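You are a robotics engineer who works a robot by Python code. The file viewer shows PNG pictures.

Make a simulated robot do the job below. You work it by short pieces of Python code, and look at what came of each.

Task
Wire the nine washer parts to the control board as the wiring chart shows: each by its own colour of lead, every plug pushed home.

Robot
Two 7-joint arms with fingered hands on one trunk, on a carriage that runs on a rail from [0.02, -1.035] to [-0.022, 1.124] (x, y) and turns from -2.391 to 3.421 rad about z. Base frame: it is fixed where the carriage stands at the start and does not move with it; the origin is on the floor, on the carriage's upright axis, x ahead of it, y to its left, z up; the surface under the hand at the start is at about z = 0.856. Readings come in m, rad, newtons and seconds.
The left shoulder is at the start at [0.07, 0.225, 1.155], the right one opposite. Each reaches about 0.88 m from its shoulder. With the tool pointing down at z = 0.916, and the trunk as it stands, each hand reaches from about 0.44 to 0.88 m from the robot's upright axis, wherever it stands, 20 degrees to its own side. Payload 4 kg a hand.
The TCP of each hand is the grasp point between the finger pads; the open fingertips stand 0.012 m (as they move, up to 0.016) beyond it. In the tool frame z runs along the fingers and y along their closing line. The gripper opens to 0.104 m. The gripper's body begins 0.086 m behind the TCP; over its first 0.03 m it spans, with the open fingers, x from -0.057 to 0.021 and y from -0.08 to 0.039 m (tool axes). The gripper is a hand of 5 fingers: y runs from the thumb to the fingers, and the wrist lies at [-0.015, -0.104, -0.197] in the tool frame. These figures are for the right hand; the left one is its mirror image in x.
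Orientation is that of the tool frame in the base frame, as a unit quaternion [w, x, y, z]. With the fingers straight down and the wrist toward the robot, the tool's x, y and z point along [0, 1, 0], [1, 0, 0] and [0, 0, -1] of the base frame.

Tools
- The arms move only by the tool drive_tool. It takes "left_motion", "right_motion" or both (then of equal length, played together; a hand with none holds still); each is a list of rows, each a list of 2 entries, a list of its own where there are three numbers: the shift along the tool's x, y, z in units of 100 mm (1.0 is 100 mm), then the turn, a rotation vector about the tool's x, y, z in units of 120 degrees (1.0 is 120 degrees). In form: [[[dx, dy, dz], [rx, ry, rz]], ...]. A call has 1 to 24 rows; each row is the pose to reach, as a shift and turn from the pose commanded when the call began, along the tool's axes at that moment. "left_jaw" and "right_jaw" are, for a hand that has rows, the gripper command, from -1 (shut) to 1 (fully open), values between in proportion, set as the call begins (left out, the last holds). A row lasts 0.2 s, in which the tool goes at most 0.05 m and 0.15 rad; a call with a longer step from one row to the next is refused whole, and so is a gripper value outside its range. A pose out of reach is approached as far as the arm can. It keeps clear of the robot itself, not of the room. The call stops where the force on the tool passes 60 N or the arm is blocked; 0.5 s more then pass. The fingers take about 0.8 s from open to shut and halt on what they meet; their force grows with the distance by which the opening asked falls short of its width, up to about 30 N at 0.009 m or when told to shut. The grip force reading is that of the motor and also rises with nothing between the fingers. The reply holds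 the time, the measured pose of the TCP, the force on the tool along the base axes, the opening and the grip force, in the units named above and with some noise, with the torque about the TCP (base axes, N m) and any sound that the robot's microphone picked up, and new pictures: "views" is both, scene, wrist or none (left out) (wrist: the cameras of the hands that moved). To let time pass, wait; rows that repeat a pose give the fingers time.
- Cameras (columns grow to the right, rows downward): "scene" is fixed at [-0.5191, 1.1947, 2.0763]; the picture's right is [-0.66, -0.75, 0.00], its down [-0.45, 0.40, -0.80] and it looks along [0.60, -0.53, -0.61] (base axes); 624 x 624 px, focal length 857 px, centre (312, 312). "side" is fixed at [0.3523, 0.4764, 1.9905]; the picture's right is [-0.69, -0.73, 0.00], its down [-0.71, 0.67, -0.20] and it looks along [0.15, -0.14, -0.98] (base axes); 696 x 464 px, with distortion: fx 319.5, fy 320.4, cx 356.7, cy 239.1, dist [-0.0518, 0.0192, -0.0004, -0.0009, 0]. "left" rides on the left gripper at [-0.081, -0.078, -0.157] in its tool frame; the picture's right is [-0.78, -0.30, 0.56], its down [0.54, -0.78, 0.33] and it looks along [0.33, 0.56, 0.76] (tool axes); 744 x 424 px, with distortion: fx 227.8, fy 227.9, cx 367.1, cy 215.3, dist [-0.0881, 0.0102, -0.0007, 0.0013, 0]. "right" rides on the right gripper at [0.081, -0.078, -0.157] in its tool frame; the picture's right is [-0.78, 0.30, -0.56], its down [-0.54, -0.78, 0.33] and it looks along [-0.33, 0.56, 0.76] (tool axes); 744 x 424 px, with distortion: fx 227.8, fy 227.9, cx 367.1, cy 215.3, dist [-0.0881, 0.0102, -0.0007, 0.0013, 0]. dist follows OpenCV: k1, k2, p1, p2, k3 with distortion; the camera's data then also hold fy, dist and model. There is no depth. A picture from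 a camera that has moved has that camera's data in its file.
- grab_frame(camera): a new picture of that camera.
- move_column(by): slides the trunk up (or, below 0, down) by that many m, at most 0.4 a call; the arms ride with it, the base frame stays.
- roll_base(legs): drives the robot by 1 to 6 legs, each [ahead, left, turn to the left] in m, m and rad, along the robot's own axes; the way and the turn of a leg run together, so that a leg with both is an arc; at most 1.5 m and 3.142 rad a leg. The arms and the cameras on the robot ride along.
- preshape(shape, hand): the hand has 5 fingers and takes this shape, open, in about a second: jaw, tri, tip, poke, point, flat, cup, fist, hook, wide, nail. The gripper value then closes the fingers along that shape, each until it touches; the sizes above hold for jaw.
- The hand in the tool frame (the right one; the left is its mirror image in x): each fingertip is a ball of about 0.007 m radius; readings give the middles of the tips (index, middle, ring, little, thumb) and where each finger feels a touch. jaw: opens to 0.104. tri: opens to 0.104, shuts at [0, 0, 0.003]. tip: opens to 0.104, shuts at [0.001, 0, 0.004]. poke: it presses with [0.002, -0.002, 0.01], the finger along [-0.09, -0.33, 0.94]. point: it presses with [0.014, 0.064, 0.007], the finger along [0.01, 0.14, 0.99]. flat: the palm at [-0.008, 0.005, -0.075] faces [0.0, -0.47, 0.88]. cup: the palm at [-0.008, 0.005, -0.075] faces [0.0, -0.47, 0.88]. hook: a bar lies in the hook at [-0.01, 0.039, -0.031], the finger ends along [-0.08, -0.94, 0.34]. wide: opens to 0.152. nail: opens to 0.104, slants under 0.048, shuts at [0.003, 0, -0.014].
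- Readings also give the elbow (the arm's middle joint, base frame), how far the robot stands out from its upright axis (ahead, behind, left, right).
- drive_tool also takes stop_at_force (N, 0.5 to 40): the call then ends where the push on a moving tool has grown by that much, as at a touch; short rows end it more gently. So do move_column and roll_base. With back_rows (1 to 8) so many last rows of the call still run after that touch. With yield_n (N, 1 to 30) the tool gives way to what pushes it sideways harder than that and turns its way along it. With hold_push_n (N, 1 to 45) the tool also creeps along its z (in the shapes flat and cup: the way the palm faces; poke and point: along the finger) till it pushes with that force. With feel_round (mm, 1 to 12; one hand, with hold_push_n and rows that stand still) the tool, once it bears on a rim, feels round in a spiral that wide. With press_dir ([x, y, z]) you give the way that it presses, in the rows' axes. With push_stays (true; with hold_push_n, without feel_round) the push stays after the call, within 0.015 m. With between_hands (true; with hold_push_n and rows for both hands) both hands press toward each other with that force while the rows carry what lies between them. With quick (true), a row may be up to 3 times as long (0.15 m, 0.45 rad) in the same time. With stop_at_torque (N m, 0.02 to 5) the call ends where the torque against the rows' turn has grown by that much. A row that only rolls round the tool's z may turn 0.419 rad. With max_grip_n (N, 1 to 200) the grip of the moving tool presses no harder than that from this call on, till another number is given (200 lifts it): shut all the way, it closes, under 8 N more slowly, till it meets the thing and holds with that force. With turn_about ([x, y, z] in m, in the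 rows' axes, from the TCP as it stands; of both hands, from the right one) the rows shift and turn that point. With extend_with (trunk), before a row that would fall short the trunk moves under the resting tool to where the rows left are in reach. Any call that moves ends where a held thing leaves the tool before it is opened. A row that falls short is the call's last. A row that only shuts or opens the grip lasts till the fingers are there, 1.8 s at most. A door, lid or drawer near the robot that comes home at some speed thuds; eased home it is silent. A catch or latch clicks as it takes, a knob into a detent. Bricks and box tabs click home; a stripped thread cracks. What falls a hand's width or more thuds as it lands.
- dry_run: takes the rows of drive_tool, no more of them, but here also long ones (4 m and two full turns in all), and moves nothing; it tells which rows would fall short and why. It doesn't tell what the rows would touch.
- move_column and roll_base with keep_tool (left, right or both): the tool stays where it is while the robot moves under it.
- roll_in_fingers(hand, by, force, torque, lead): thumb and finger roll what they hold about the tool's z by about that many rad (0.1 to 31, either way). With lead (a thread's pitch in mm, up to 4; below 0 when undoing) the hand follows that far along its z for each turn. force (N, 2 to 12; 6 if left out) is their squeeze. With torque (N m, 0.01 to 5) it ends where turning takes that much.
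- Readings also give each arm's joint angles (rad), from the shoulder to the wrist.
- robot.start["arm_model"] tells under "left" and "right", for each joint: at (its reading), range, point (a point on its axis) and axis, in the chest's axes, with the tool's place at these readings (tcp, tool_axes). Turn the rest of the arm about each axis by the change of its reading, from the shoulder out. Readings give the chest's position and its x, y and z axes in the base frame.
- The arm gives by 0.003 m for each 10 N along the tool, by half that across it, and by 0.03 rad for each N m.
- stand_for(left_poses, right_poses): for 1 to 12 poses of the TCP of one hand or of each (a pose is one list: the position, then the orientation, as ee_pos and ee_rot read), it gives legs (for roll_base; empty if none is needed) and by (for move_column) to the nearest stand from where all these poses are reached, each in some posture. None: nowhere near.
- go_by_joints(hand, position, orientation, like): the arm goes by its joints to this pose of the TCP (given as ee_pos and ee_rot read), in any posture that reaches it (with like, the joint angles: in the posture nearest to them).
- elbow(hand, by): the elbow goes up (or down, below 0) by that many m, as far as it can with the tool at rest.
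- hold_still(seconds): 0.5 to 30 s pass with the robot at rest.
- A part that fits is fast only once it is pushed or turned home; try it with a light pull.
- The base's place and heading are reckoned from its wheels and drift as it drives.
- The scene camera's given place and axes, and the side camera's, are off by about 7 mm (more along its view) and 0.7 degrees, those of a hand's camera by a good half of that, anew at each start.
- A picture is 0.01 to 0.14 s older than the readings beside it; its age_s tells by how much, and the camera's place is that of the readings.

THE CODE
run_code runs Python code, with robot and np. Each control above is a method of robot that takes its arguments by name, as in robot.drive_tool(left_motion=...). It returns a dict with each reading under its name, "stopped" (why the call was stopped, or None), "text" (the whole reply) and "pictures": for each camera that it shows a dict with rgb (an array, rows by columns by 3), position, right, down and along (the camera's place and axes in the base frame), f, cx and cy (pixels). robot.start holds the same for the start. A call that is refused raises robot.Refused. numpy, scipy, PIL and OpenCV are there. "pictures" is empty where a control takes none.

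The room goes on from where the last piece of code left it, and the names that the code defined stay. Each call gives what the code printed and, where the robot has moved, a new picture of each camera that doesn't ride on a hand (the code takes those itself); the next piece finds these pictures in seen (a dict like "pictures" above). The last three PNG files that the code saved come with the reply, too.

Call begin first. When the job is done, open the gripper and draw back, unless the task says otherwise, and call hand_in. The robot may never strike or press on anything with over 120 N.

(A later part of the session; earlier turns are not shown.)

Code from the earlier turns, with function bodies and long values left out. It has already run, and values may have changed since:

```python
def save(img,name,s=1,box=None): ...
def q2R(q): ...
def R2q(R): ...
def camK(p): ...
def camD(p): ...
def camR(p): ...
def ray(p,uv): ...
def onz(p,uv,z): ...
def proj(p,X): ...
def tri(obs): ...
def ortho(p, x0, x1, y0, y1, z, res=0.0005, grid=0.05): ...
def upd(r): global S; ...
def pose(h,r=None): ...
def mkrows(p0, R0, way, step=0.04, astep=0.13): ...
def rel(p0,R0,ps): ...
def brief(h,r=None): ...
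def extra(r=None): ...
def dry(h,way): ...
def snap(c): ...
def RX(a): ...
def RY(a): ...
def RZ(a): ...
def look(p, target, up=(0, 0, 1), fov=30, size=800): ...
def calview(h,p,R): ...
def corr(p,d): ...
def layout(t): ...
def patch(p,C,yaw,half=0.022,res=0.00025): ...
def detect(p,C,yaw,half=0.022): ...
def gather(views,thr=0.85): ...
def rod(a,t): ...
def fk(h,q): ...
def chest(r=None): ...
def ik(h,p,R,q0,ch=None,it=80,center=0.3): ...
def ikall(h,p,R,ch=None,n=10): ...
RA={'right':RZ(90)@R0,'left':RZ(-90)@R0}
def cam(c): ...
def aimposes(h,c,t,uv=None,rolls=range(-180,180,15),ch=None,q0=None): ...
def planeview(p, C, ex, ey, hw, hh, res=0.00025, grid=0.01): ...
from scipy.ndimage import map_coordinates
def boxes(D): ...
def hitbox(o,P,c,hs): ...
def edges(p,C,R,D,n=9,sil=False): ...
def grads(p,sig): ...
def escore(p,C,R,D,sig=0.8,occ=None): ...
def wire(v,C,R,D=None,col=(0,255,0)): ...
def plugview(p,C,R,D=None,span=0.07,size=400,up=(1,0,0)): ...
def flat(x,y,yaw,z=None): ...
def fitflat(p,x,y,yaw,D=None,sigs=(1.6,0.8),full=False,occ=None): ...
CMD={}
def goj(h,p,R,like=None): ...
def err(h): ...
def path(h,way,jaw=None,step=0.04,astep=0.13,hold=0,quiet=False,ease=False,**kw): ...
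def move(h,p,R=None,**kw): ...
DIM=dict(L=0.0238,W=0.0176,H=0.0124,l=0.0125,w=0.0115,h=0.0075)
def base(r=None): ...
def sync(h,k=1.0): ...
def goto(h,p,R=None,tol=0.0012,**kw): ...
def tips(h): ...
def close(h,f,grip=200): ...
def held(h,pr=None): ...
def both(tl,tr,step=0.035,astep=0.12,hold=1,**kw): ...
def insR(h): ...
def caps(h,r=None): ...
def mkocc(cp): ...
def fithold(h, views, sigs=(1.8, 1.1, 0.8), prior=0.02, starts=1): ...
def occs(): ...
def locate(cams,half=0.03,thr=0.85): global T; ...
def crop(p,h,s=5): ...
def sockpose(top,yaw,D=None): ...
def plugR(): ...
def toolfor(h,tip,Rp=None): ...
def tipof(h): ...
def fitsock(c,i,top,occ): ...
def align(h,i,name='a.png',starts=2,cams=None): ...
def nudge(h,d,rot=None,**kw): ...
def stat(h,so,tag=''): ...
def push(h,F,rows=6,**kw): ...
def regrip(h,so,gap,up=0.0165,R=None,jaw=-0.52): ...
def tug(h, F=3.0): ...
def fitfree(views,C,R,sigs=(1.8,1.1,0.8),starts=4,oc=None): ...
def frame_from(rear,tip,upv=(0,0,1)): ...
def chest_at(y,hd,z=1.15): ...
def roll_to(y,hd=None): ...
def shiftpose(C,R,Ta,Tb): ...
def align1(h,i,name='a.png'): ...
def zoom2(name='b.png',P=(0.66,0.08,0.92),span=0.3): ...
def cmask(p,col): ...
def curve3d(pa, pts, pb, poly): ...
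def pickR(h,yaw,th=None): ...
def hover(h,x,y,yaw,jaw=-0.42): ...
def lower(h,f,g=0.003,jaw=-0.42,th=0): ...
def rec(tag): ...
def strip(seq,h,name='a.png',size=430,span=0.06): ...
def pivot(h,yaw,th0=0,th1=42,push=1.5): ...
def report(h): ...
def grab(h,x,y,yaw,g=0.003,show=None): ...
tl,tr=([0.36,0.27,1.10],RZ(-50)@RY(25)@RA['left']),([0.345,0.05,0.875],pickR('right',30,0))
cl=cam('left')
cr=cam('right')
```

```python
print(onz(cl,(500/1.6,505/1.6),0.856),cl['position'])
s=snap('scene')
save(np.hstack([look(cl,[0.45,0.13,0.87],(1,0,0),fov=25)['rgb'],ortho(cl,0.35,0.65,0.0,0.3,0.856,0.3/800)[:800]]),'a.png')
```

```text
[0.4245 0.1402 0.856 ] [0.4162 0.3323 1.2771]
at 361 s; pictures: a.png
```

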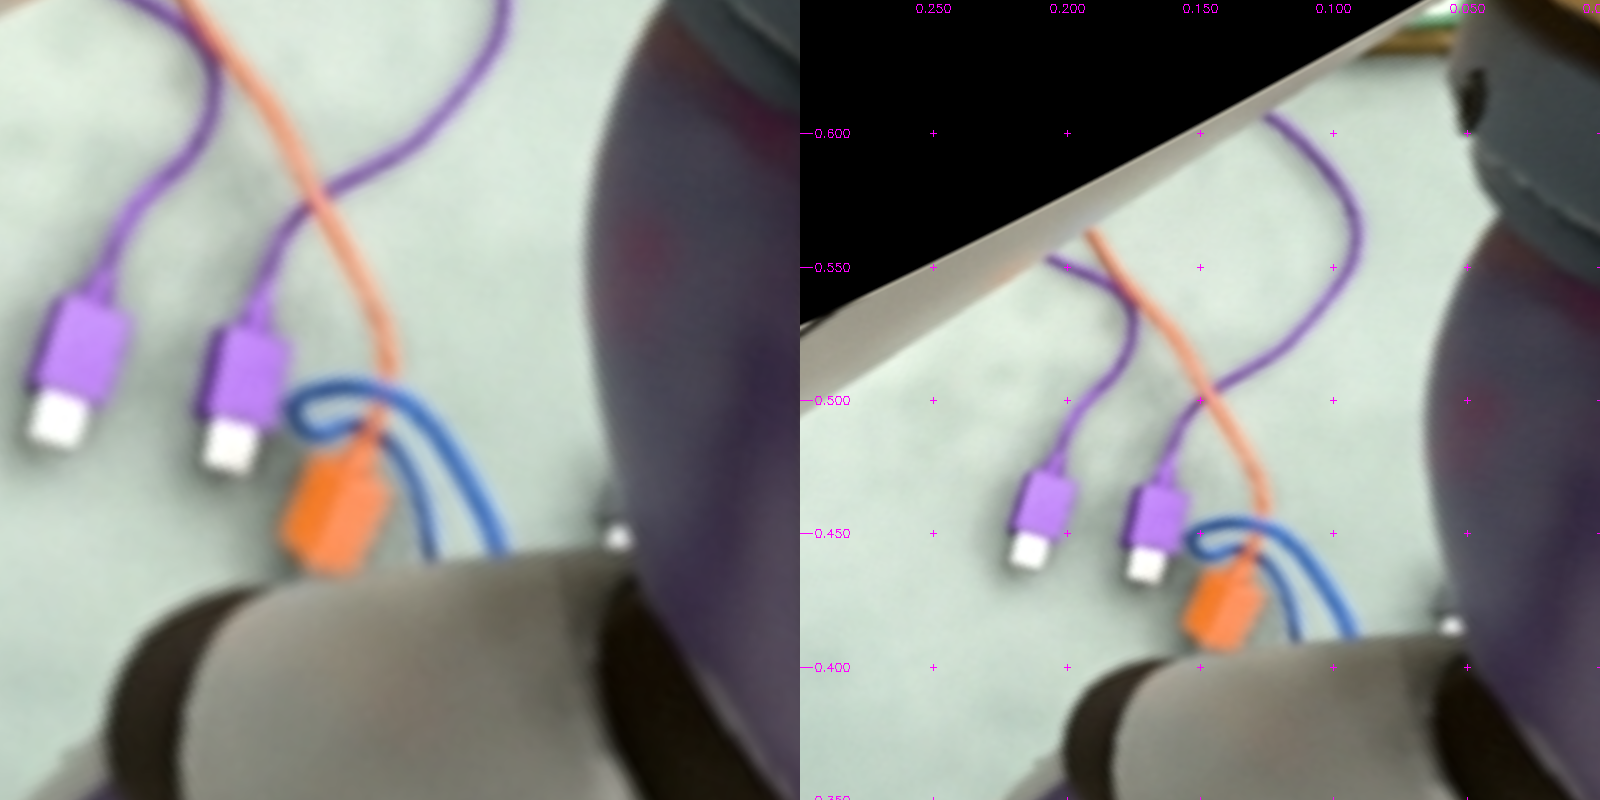

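```python
tl,tr=([0.36,0.36,1.17],RZ(-50)@RY(25)@RA['left']),([0.345,0.17,0.88],pickR('right',5,0))
print(dry('left',[tl])['text'].split('\n')[0],dry('right',[tr])['text'].split('\n')[0])
both(tl,tr,step=0.01,astep=0.1)
zoom2('a.png',P=(0.42,0.2,0.92),span=0.4)
cl=cam('left'); cr=cam('right')
save(np.vstack([cl['rgb'],cr['rgb']]),'b.png',1.6)
```

```text
every row is in reach every row is in reach
left t 364.4 pos [0.359, 0.3611, 1.1698] F [0.6, 0.3, 0.0] M [0.0, -0.02, 0.0] w 0.0103 ff 5.9 stop None
right t 364.4 pos [0.3434, 0.1708, 0.8793] F [-0.1, -0.2, -1.1] M [-0.02, 0.02, -0.01] w 0.0154 ff 6.1 stop None
   > left_touch: [[-0.0009, 0.0063, 0.0051], -, -, -, [-0.001, -0.0117, 0.0027]]
   > right_touch: [[0.0014, 0.0071, 0.0041], -, -, -, [0.0001, -0.0107, 0.003]]
at 365 s; pictures: scene, side, a.png, b.png
```

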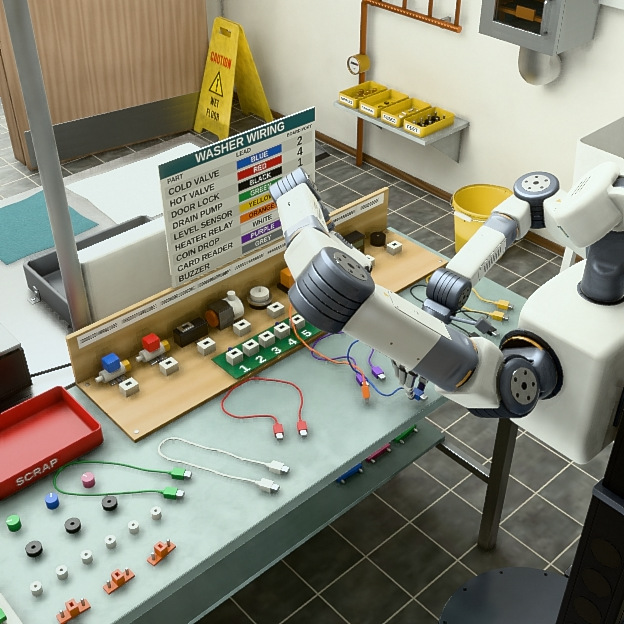

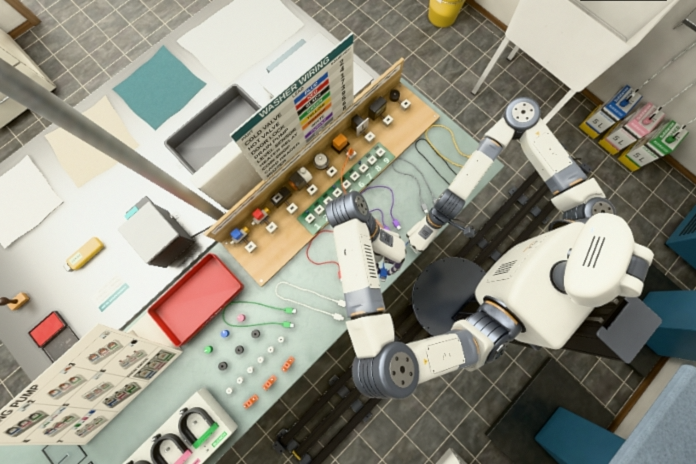

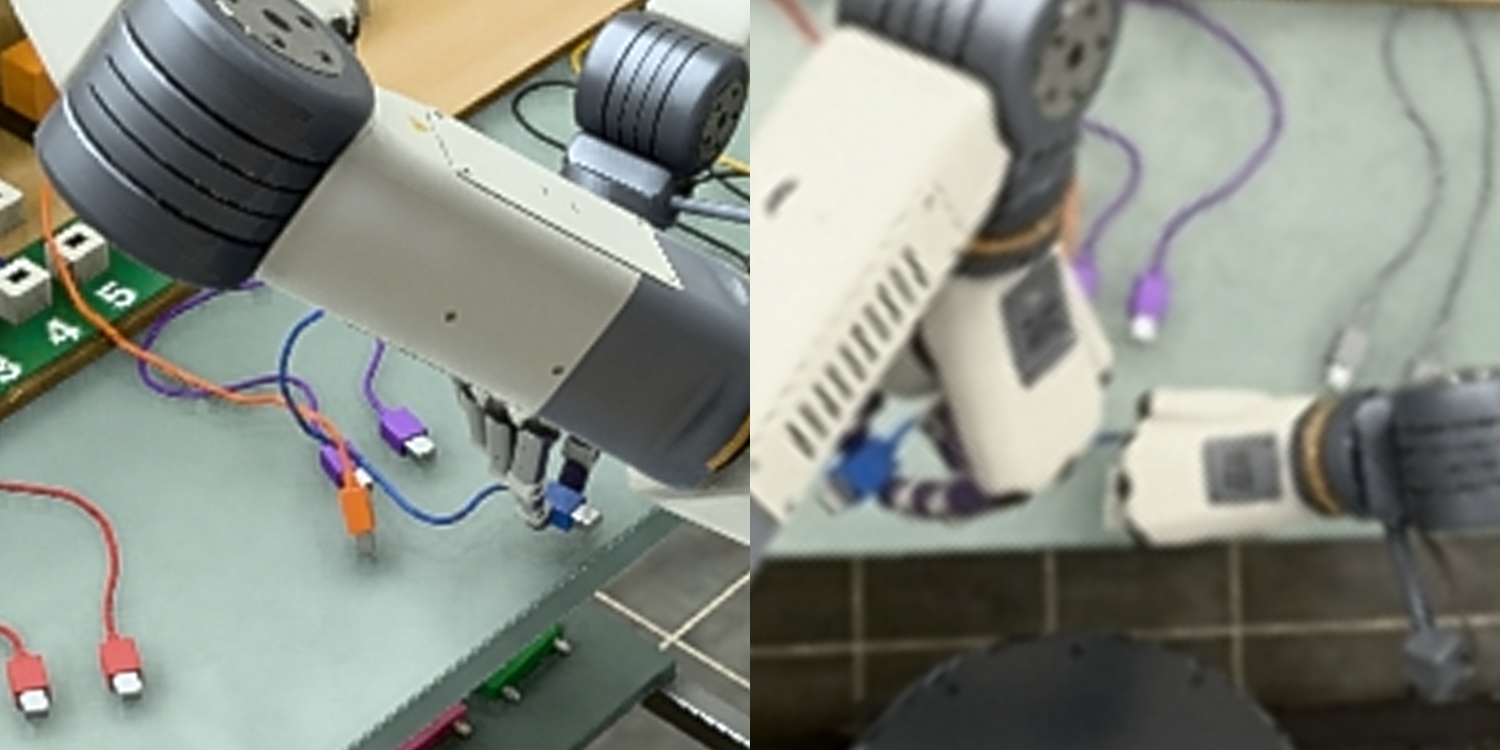

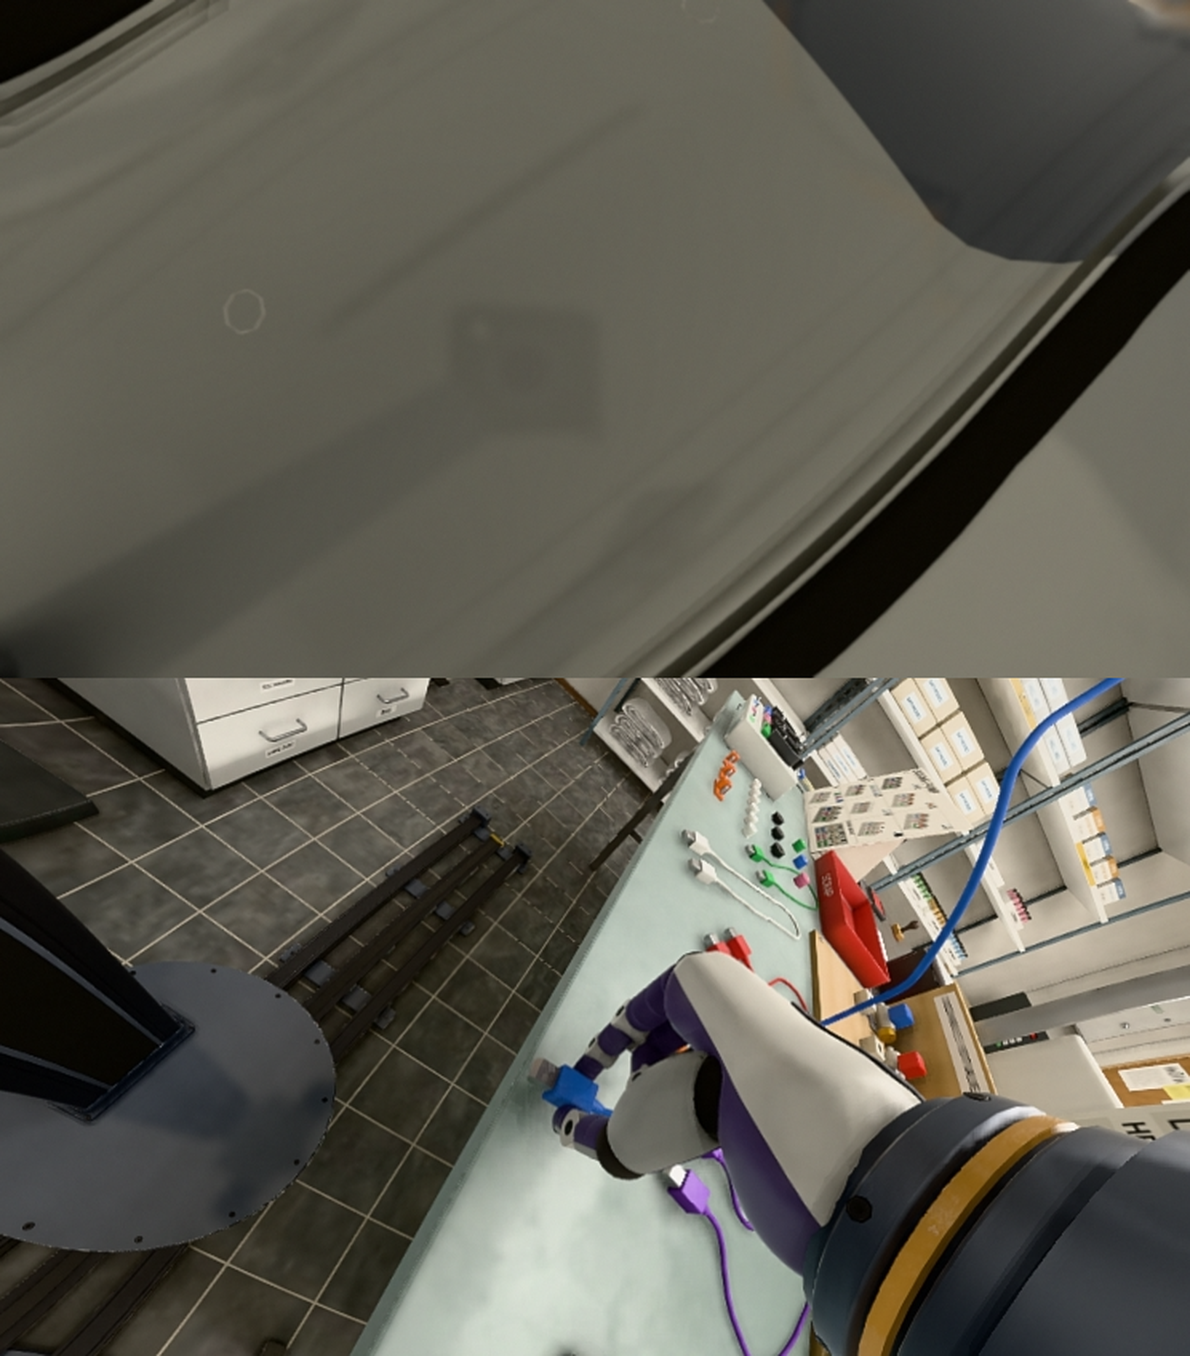

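```python
def laydown(h,x,y,yaw,th=0):
    move(h,[x,y,max(0.875,CMD[h][0][2]-0.02)],pickR(h,yaw,th),step=0.015,astep=0.1,quiet=True)
    move(h,[x,y,0.872],step=0.015,quiet=True)
    move(h,[x,y,0.857],step=0.002,stop_at_force=2,quiet=True); print('down at',pose(h)[0])
    move(h,CMD[h][0],jaw=-0.42,hold=2,quiet=True)
    move(h,CMD[h][0]+[0,0,0.05],step=0.012,quiet=True)
laydown('right',0.368,0.165,10)
goto('right',[0.45,0.12,0.96],RY(-10)@RA['right'],tol=0.01)
c2=cam('right')
goto('right',[0.49,0.12,0.93],RY(-45)@RA['right'],tol=0.01)
c3=cam('right'); s=cam('scene')
P=[0.42,0.24,0.88]
va,vb,vs=look(c2,P,fov=30,size=600),look(c3,P,fov=30,size=600),look(s,P,fov=5,size=600)
save(np.hstack([va['rgb'],vb['rgb'],vs['rgb']]),'a.png')
```

```text
down at [0.3685 0.1649 0.8613]
at 376 s; pictures: scene, side, a.png
```

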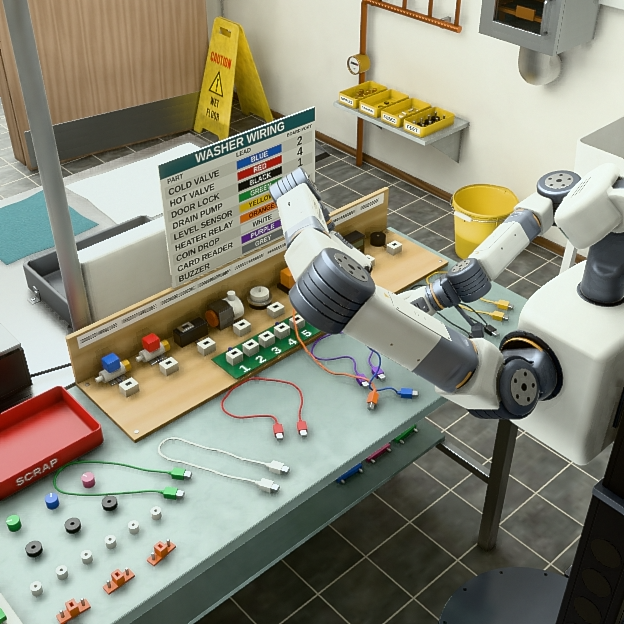

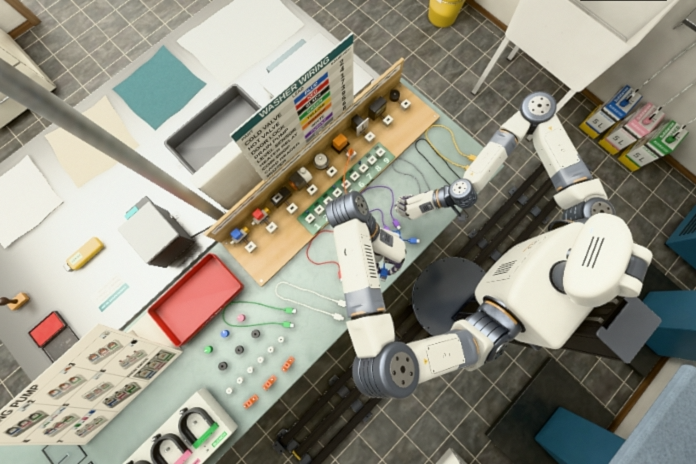

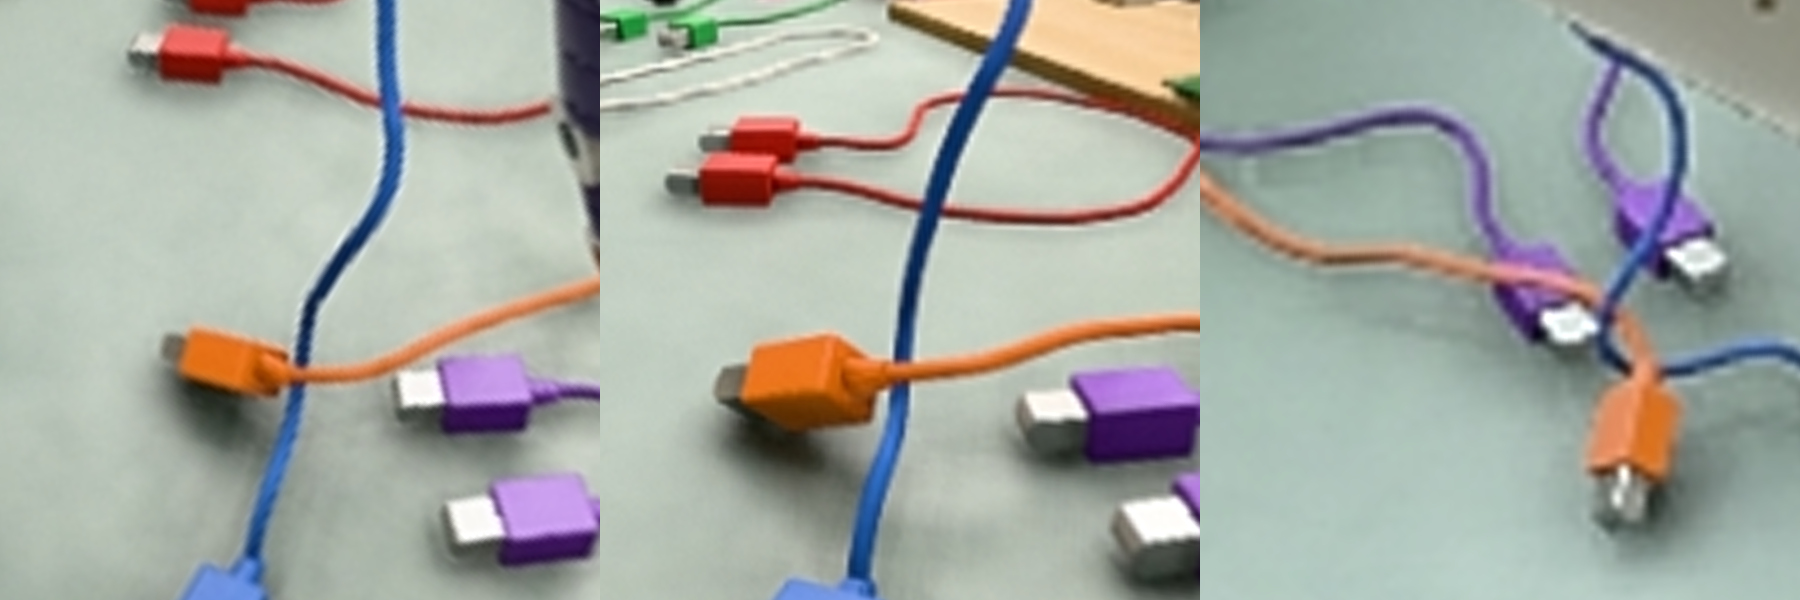

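```python
tip,e1=tri([(va,(168,345)),(vb,(122,385))]); rear,e2=tri([(va,(258,370)),(vb,(248,376))]); print(tip,rear,e1,e2,np.linalg.norm(tip-rear))
best=[]
for roll in(-60,-30,0,30,60,90):
    R=frame_from(rear,tip)@RX(roll); C,R=fitfree([c2,c3],rear+R[:,0]*0.012,R,starts=1); best.append((escore(c2,C,R,DIM)+escore(c3,C,R,DIM),C,R))
best.sort(key=lambda b:-b[0]); _,Co,Ro=best[0]; print(Co,Ro)
save(np.vstack([np.hstack([plugview(c,b[1],b[2],size=500,span=0.06,up=(0,0,1)) for c in(c2,c3,s)]) for b in best[:2]]),'a.png')
```

```text
[0.3842 0.2556 0.8597] [0.4027 0.2281 0.871 ] [3.475234219096313, 4.4745341685855395] [1.9501107466843772, 2.5330243472253353] 0.03510723071445995
tmp moved mm [-1.4  1.  -1.8] deg [21.5 -0.3 -5.2] score 5.29
tmp moved mm [-3.4  0.6 -1.6] deg [  3.7   9.6 -12.3] score 5.43
tmp moved mm [-0.7 -1.9 -1.6] deg [ 45.9   5.1 -18.7] score 6.23
tmp moved mm [-1.1 -2.9 -0.7] deg [16.1  0.7 -1.4] score 6.72
tmp moved mm [-0.8 -2.4  0.4] deg [-9.3  0.1 -3.7] score 6.71
tmp moved mm [-0.6 -1.8  2. ] deg [-40.4  -9.6 -16.8] score 6.31
[0.3991 0.2373 0.8656] [[-0.5136 -0.7192  0.4679]
 [ 0.7847 -0.1731  0.5952]
 [-0.3471  0.6729  0.6533]]
at 376 s; pictures: a.png
```

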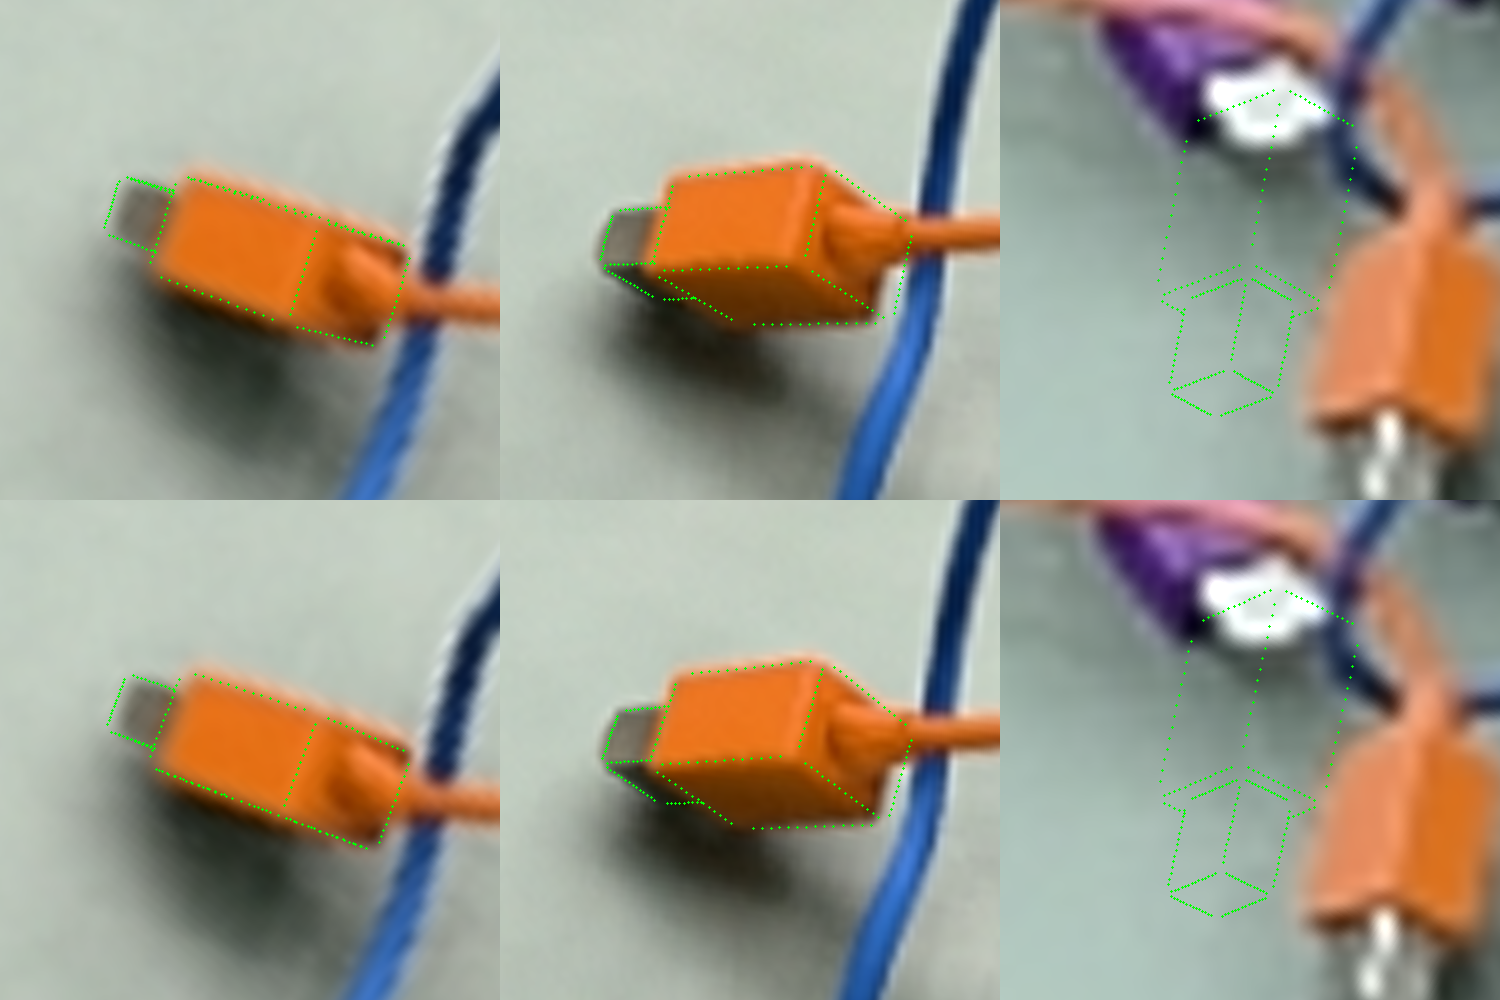

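```python
move('left',[0.385,0.39,0.99],pickR('left',-30,5),step=0.012,astep=0.1)
c3=cam('right')
move('left',[0.38,0.37,0.90],pickR('left',-15,0),step=0.012,astep=0.1)
c4=cam('right')
save(np.hstack([look(c,[0.45,0.27,0.9],fov=60)['rgb'] for c in(c3,c4)]),'a.png')
zoom2(P=(0.47,0.27,0.88),span=0.35)
```

```text
left t 379.7 pos [0.3851, 0.3928, 0.9897] F [-0.2, -0.3, 0.5] M [0.01, -0.01, 0.0] w 0.0113 ff 6.0 stop None
   > left_touch: [[-0.0002, 0.0071, 0.0041], -, -, -, [-0.0009, -0.0109, 0.0031]]
left t 382.0 pos [0.3773, 0.3716, 0.9008] F [0.5, 0.1, -0.1] M [0.03, 0.01, -0.03] w 0.0122 ff 5.9 stop None
   > left_touch: [[0.0, 0.0071, 0.0047], -, -, -, [0.0002, -0.0113, 0.0034]]
at 382 s; pictures: scene, side, a.png, b.png
```

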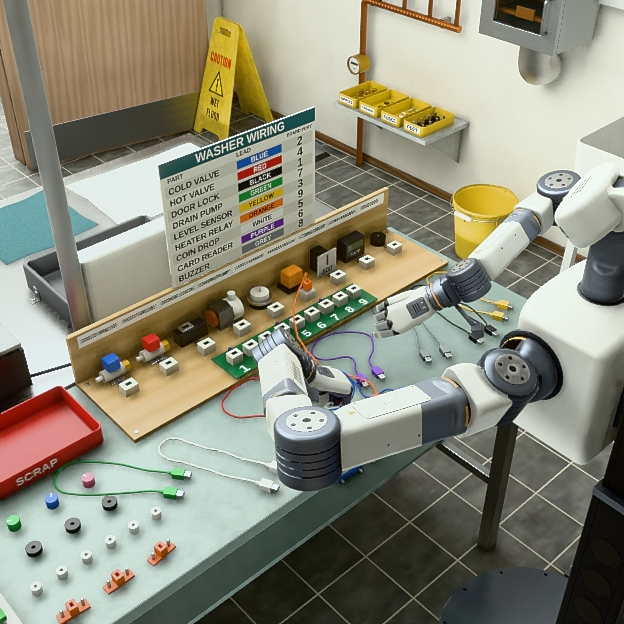

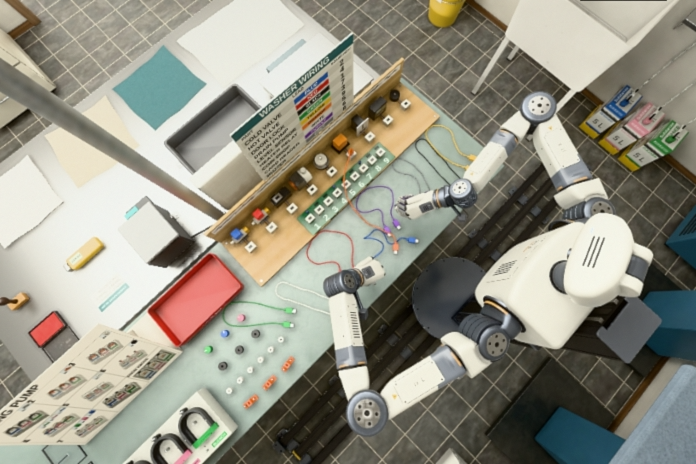

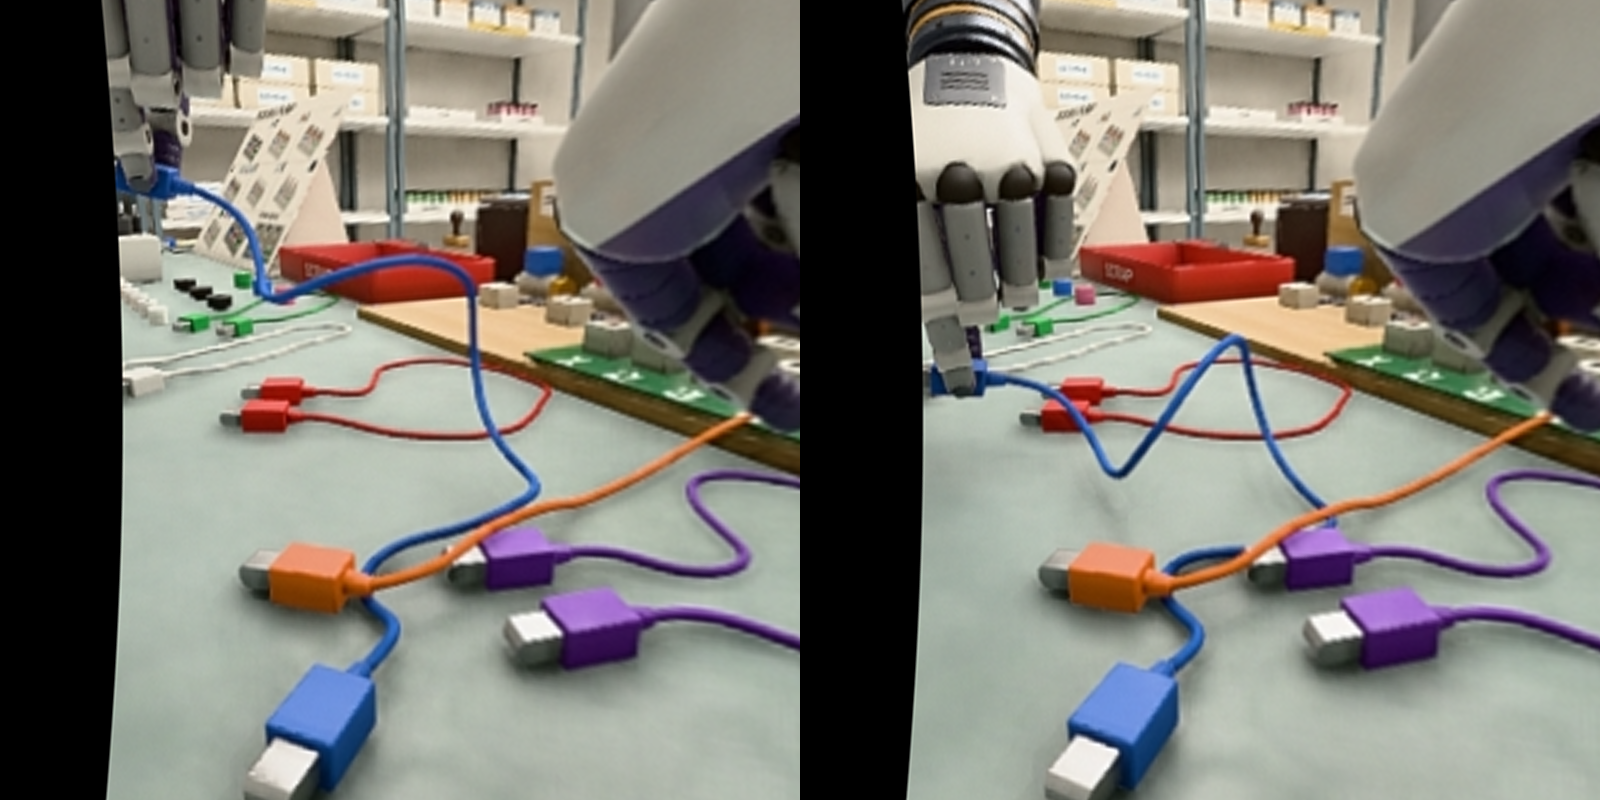

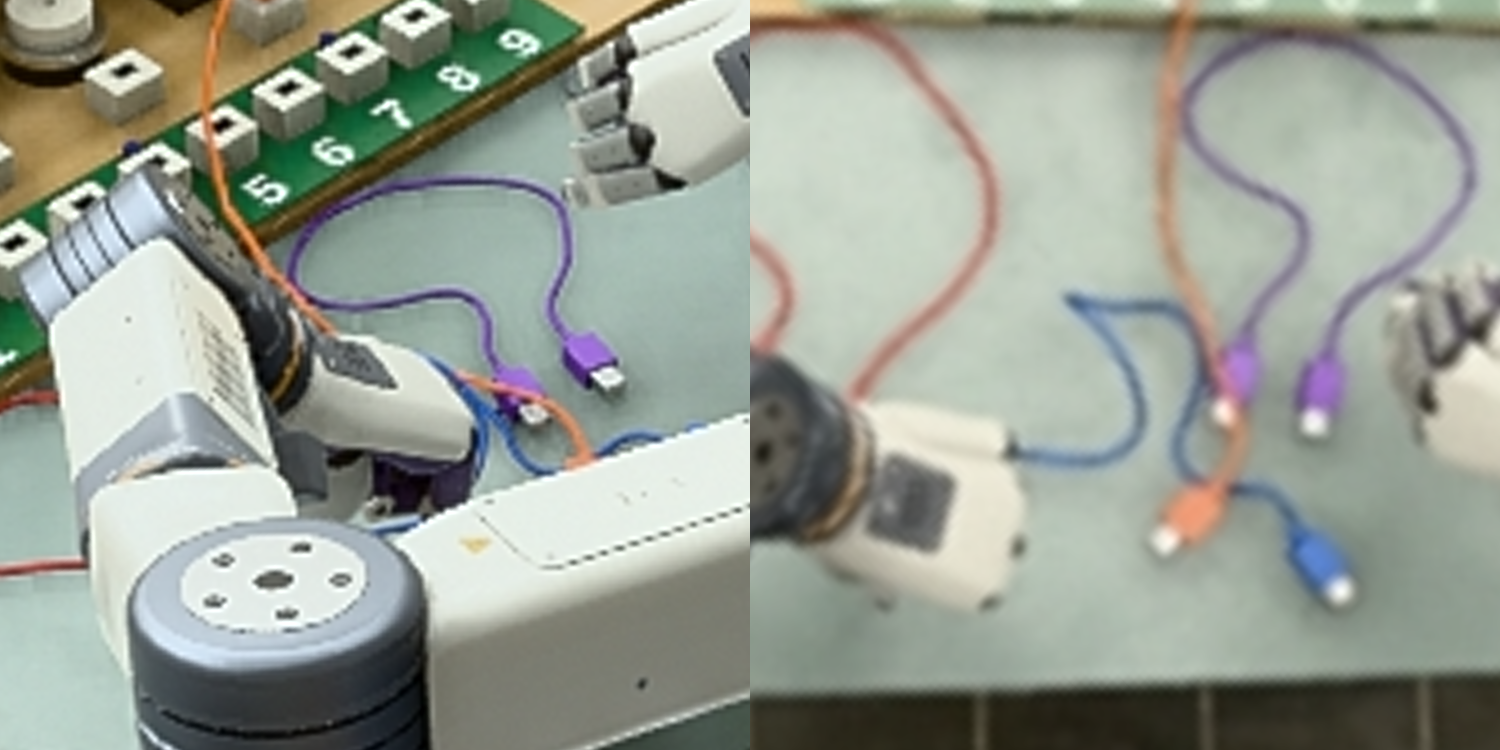

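```python
laydown('left',0.378,0.365,-20)
both(([0.45,0.40,1.02],RA['left']),([0.45,0.02,1.0],RA['right']))
roll_to(0.24)
goto('right',[0.42,0.215,0.91],pickR('right',-40,0),tol=0.005,jaw=0.1)
c1,c2=cam('left'),cam('right')
R=RZ(180-45)@RX(90); Co,Ro=fitfree([c1,c2],[0.395,0.235,0.859],R,starts=4,sigs=(2.5,1.6,0.8),oc=occs()); print(Co,Ro)
save(np.hstack([plugview(c,Co,Ro,size=600,span=0.14) for c in(c1,c2)]),'a.png')
```

```text
down at [0.3776 0.3653 0.8633]
left t 390.6 pos [0.4508, 0.4017, 1.0212] F [0.3, -0.8, -0.5] M [0.06, 0.02, -0.02] w 0.0309 ff 0.2 stop None
right t 390.6 pos [0.4515, 0.0185, 1.0005] F [-0.3, 0.5, -0.4] M [0.03, -0.01, -0.02] w 0.0292 ff 0.1 stop None
base [-0.0044  0.2365  0.008 ] None
tmp moved mm [-3.1 -0.2 -2.9] deg [-2.3 -2.2 -7.7] score 5.89
[0.3951 0.2308 0.8588] [[-0.6712 -0.122   0.7312]
 [ 0.7292  0.0686  0.6808]
 [-0.1332  0.9902  0.0429]]
at 395 s; pictures: scene, side, a.png
```

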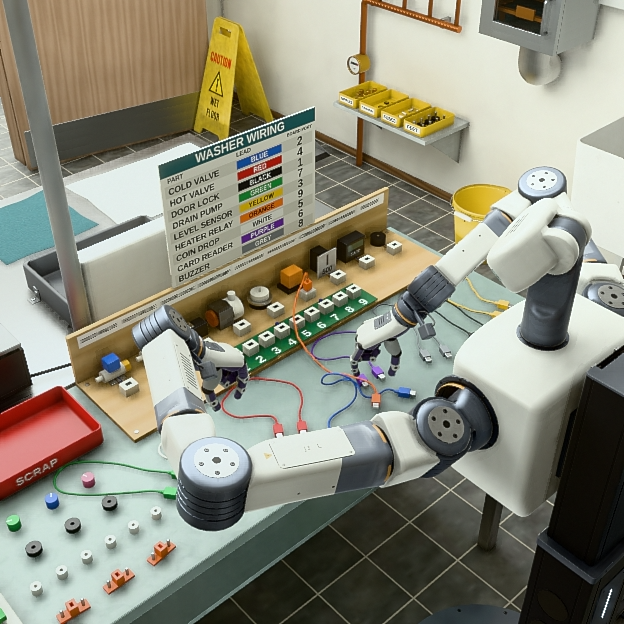

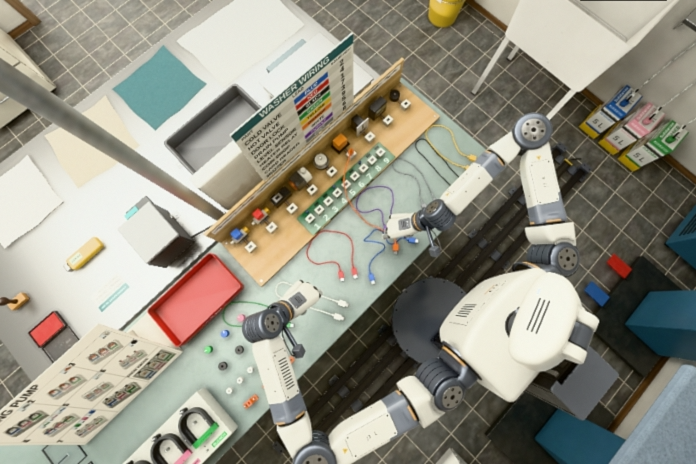

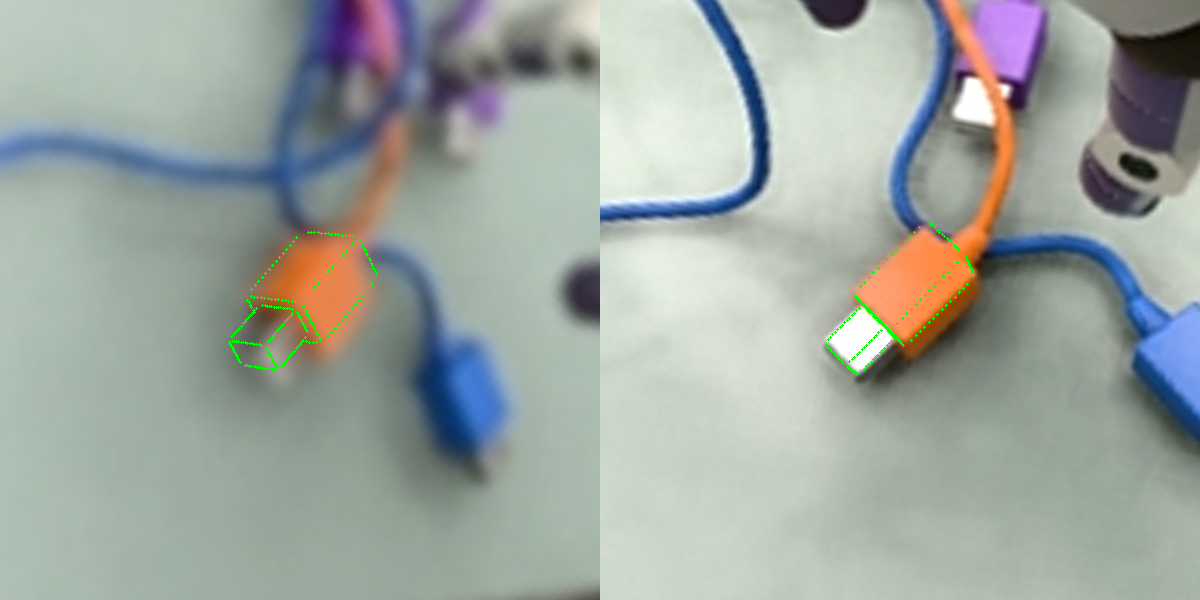

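```python
f=fitflat(c2,0.394,0.229,-45,sigs=(2.5,1.6,0.8)); print(f, escore(c2,Co,Ro,DIM))
Cf,Rf=fitfree([c2],*flat(*f[:3]),starts=2); print(Cf,Rf)
save(np.hstack([plugview(c2,*flat(*f[:3]),size=600,span=0.06),plugview(c2,Cf,Rf,size=600,span=0.06),look(c2,Cf,(1,0,0),fov=15,size=600)['rgb']]),'a.png')
```

```text
(np.float64(0.39459386769575044), np.float64(0.23025319937988695), np.float64(-47.51135320699876), np.float64(3.208729309065975)) 3.2496628009830277
tmp moved mm [-0.9 -3.1 -3.8] deg [-19.    9.4   0.7] score 3.55
[0.3975 0.2317 0.8524] [[-0.655  -0.6719 -0.3458]
 [ 0.7381 -0.6668 -0.1026]
 [-0.1617 -0.3224  0.9327]]
at 395 s; pictures: a.png
```

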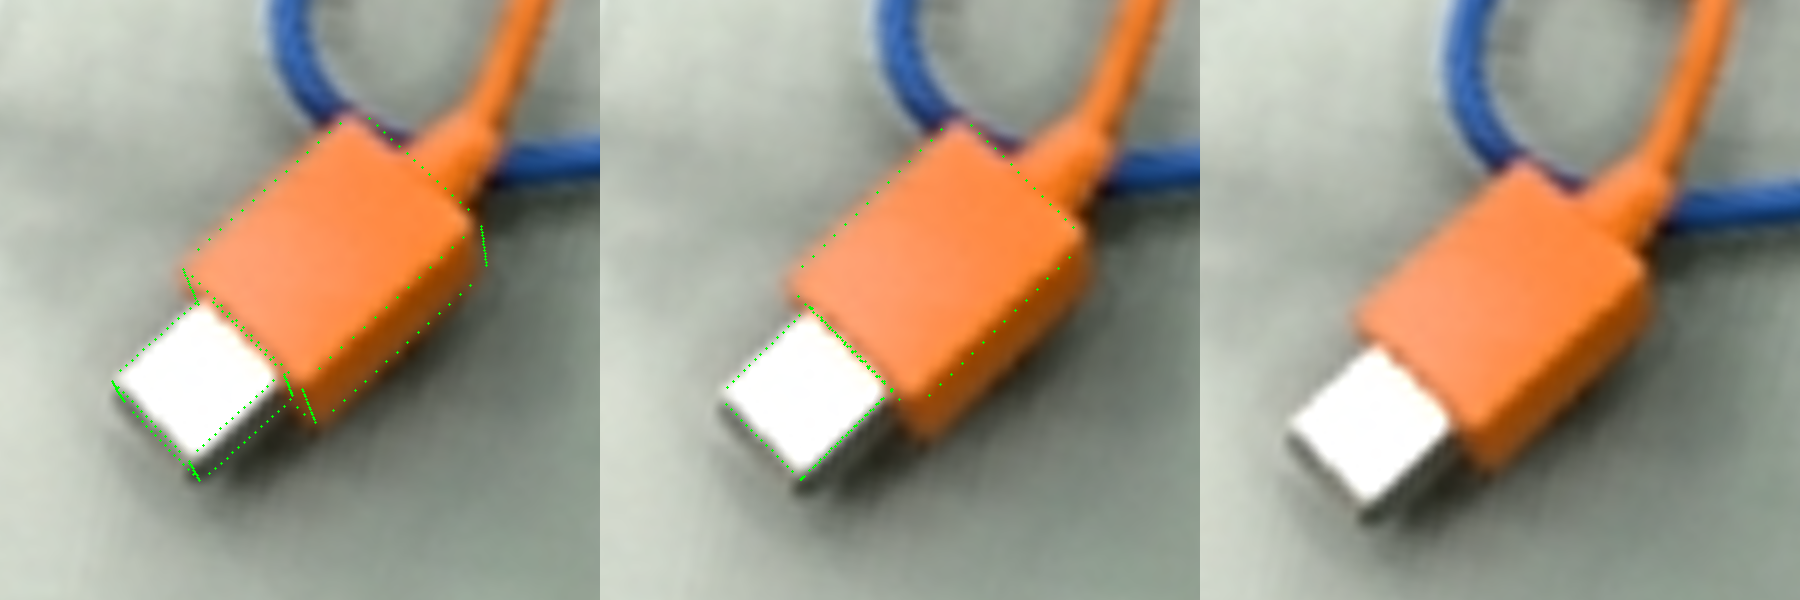

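```python
def escore(p,C,R,D,sig=0.8,occ=None):
    P,E,W=edges(p,C,R,D)
    ref=(D['L']+D['W']+D['l']+D['w'])*9*0.001*p['f']/np.linalg.norm(np.array(p['position'])-C)
    if occ is not None:
        m=occ(p,P); P,E,W=P[m],E[m],W[m]
    if len(P)<3: return 0.
    u=proj(p,P); t=proj(p,P+E*0.001)-u; ln=np.linalg.norm(t,axis=1)+1e-9; t/=ln[:,None]
    # edge length by angle, so that the place in the picture doesn't matter
    d=P-p['position']; dn=np.linalg.norm(d,axis=1); la=np.linalg.norm(np.cross(E,d/dn[:,None]),axis=1)*0.001*p['f']/dn
    s=0
    for gx,gy in grads(p,sig):
        a=map_coordinates(gx,[u[:,1],u[:,0]],order=1); b=map_coordinates(gy,[u[:,1],u[:,0]],order=1)
        s=s+(a*t[:,1]-b*t[:,0])**2
    return ((np.sqrt(np.sqrt(s)*sig+0.3)-0.9)*W*la).sum()/ref
sh=[]
h='right'; f=grab(h,0.3946,0.2303,-47.5,g=0.002,show=sh)
move(h,CMD[h][0]+[0,0,0.05],step=0.008,quiet=True)
move(h,[0.49,0.075,0.915],pickR(h,0,0),step=0.015,astep=0.1)
goto('left',[0.52,0.30,0.97],RY(-35)@RA['left'],tol=0.01)
c1,c2=cam('left'),cam('right')
save(np.hstack([sh[0]]+[plugview(c,*held(h),size=450,span=0.12,up=(0,0,1)) for c in(c1,c2)]),'a.png',1.3)
zoom2(P=(0.55,0.12,0.88),span=0.35)
```

```text
fit [  0.3959   0.2307 -46.5008   2.942 ]
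lowered: xy err [0.7 0.7] z 0.8624 [[0.0033, 0.0237, 0.0116], None, None, None, None]
closed 0.0166 5.4 [[0.0003, 0.0099, 0.0053], None, None, None, [0.0012, -0.0088, 0.0031]]
right t 409.2 pos [0.4885, 0.0723, 0.9134] F [-0.2, 0.8, -0.3] M [0.02, 0.0, 0.0] w 0.0141 ff 5.8 stop None
   > right_touch: [[0.0, 0.0098, 0.004], -, -, -, [0.0017, -0.0089, 0.0038]]
at 412 s; pictures: scene, side, a.png, b.png
```

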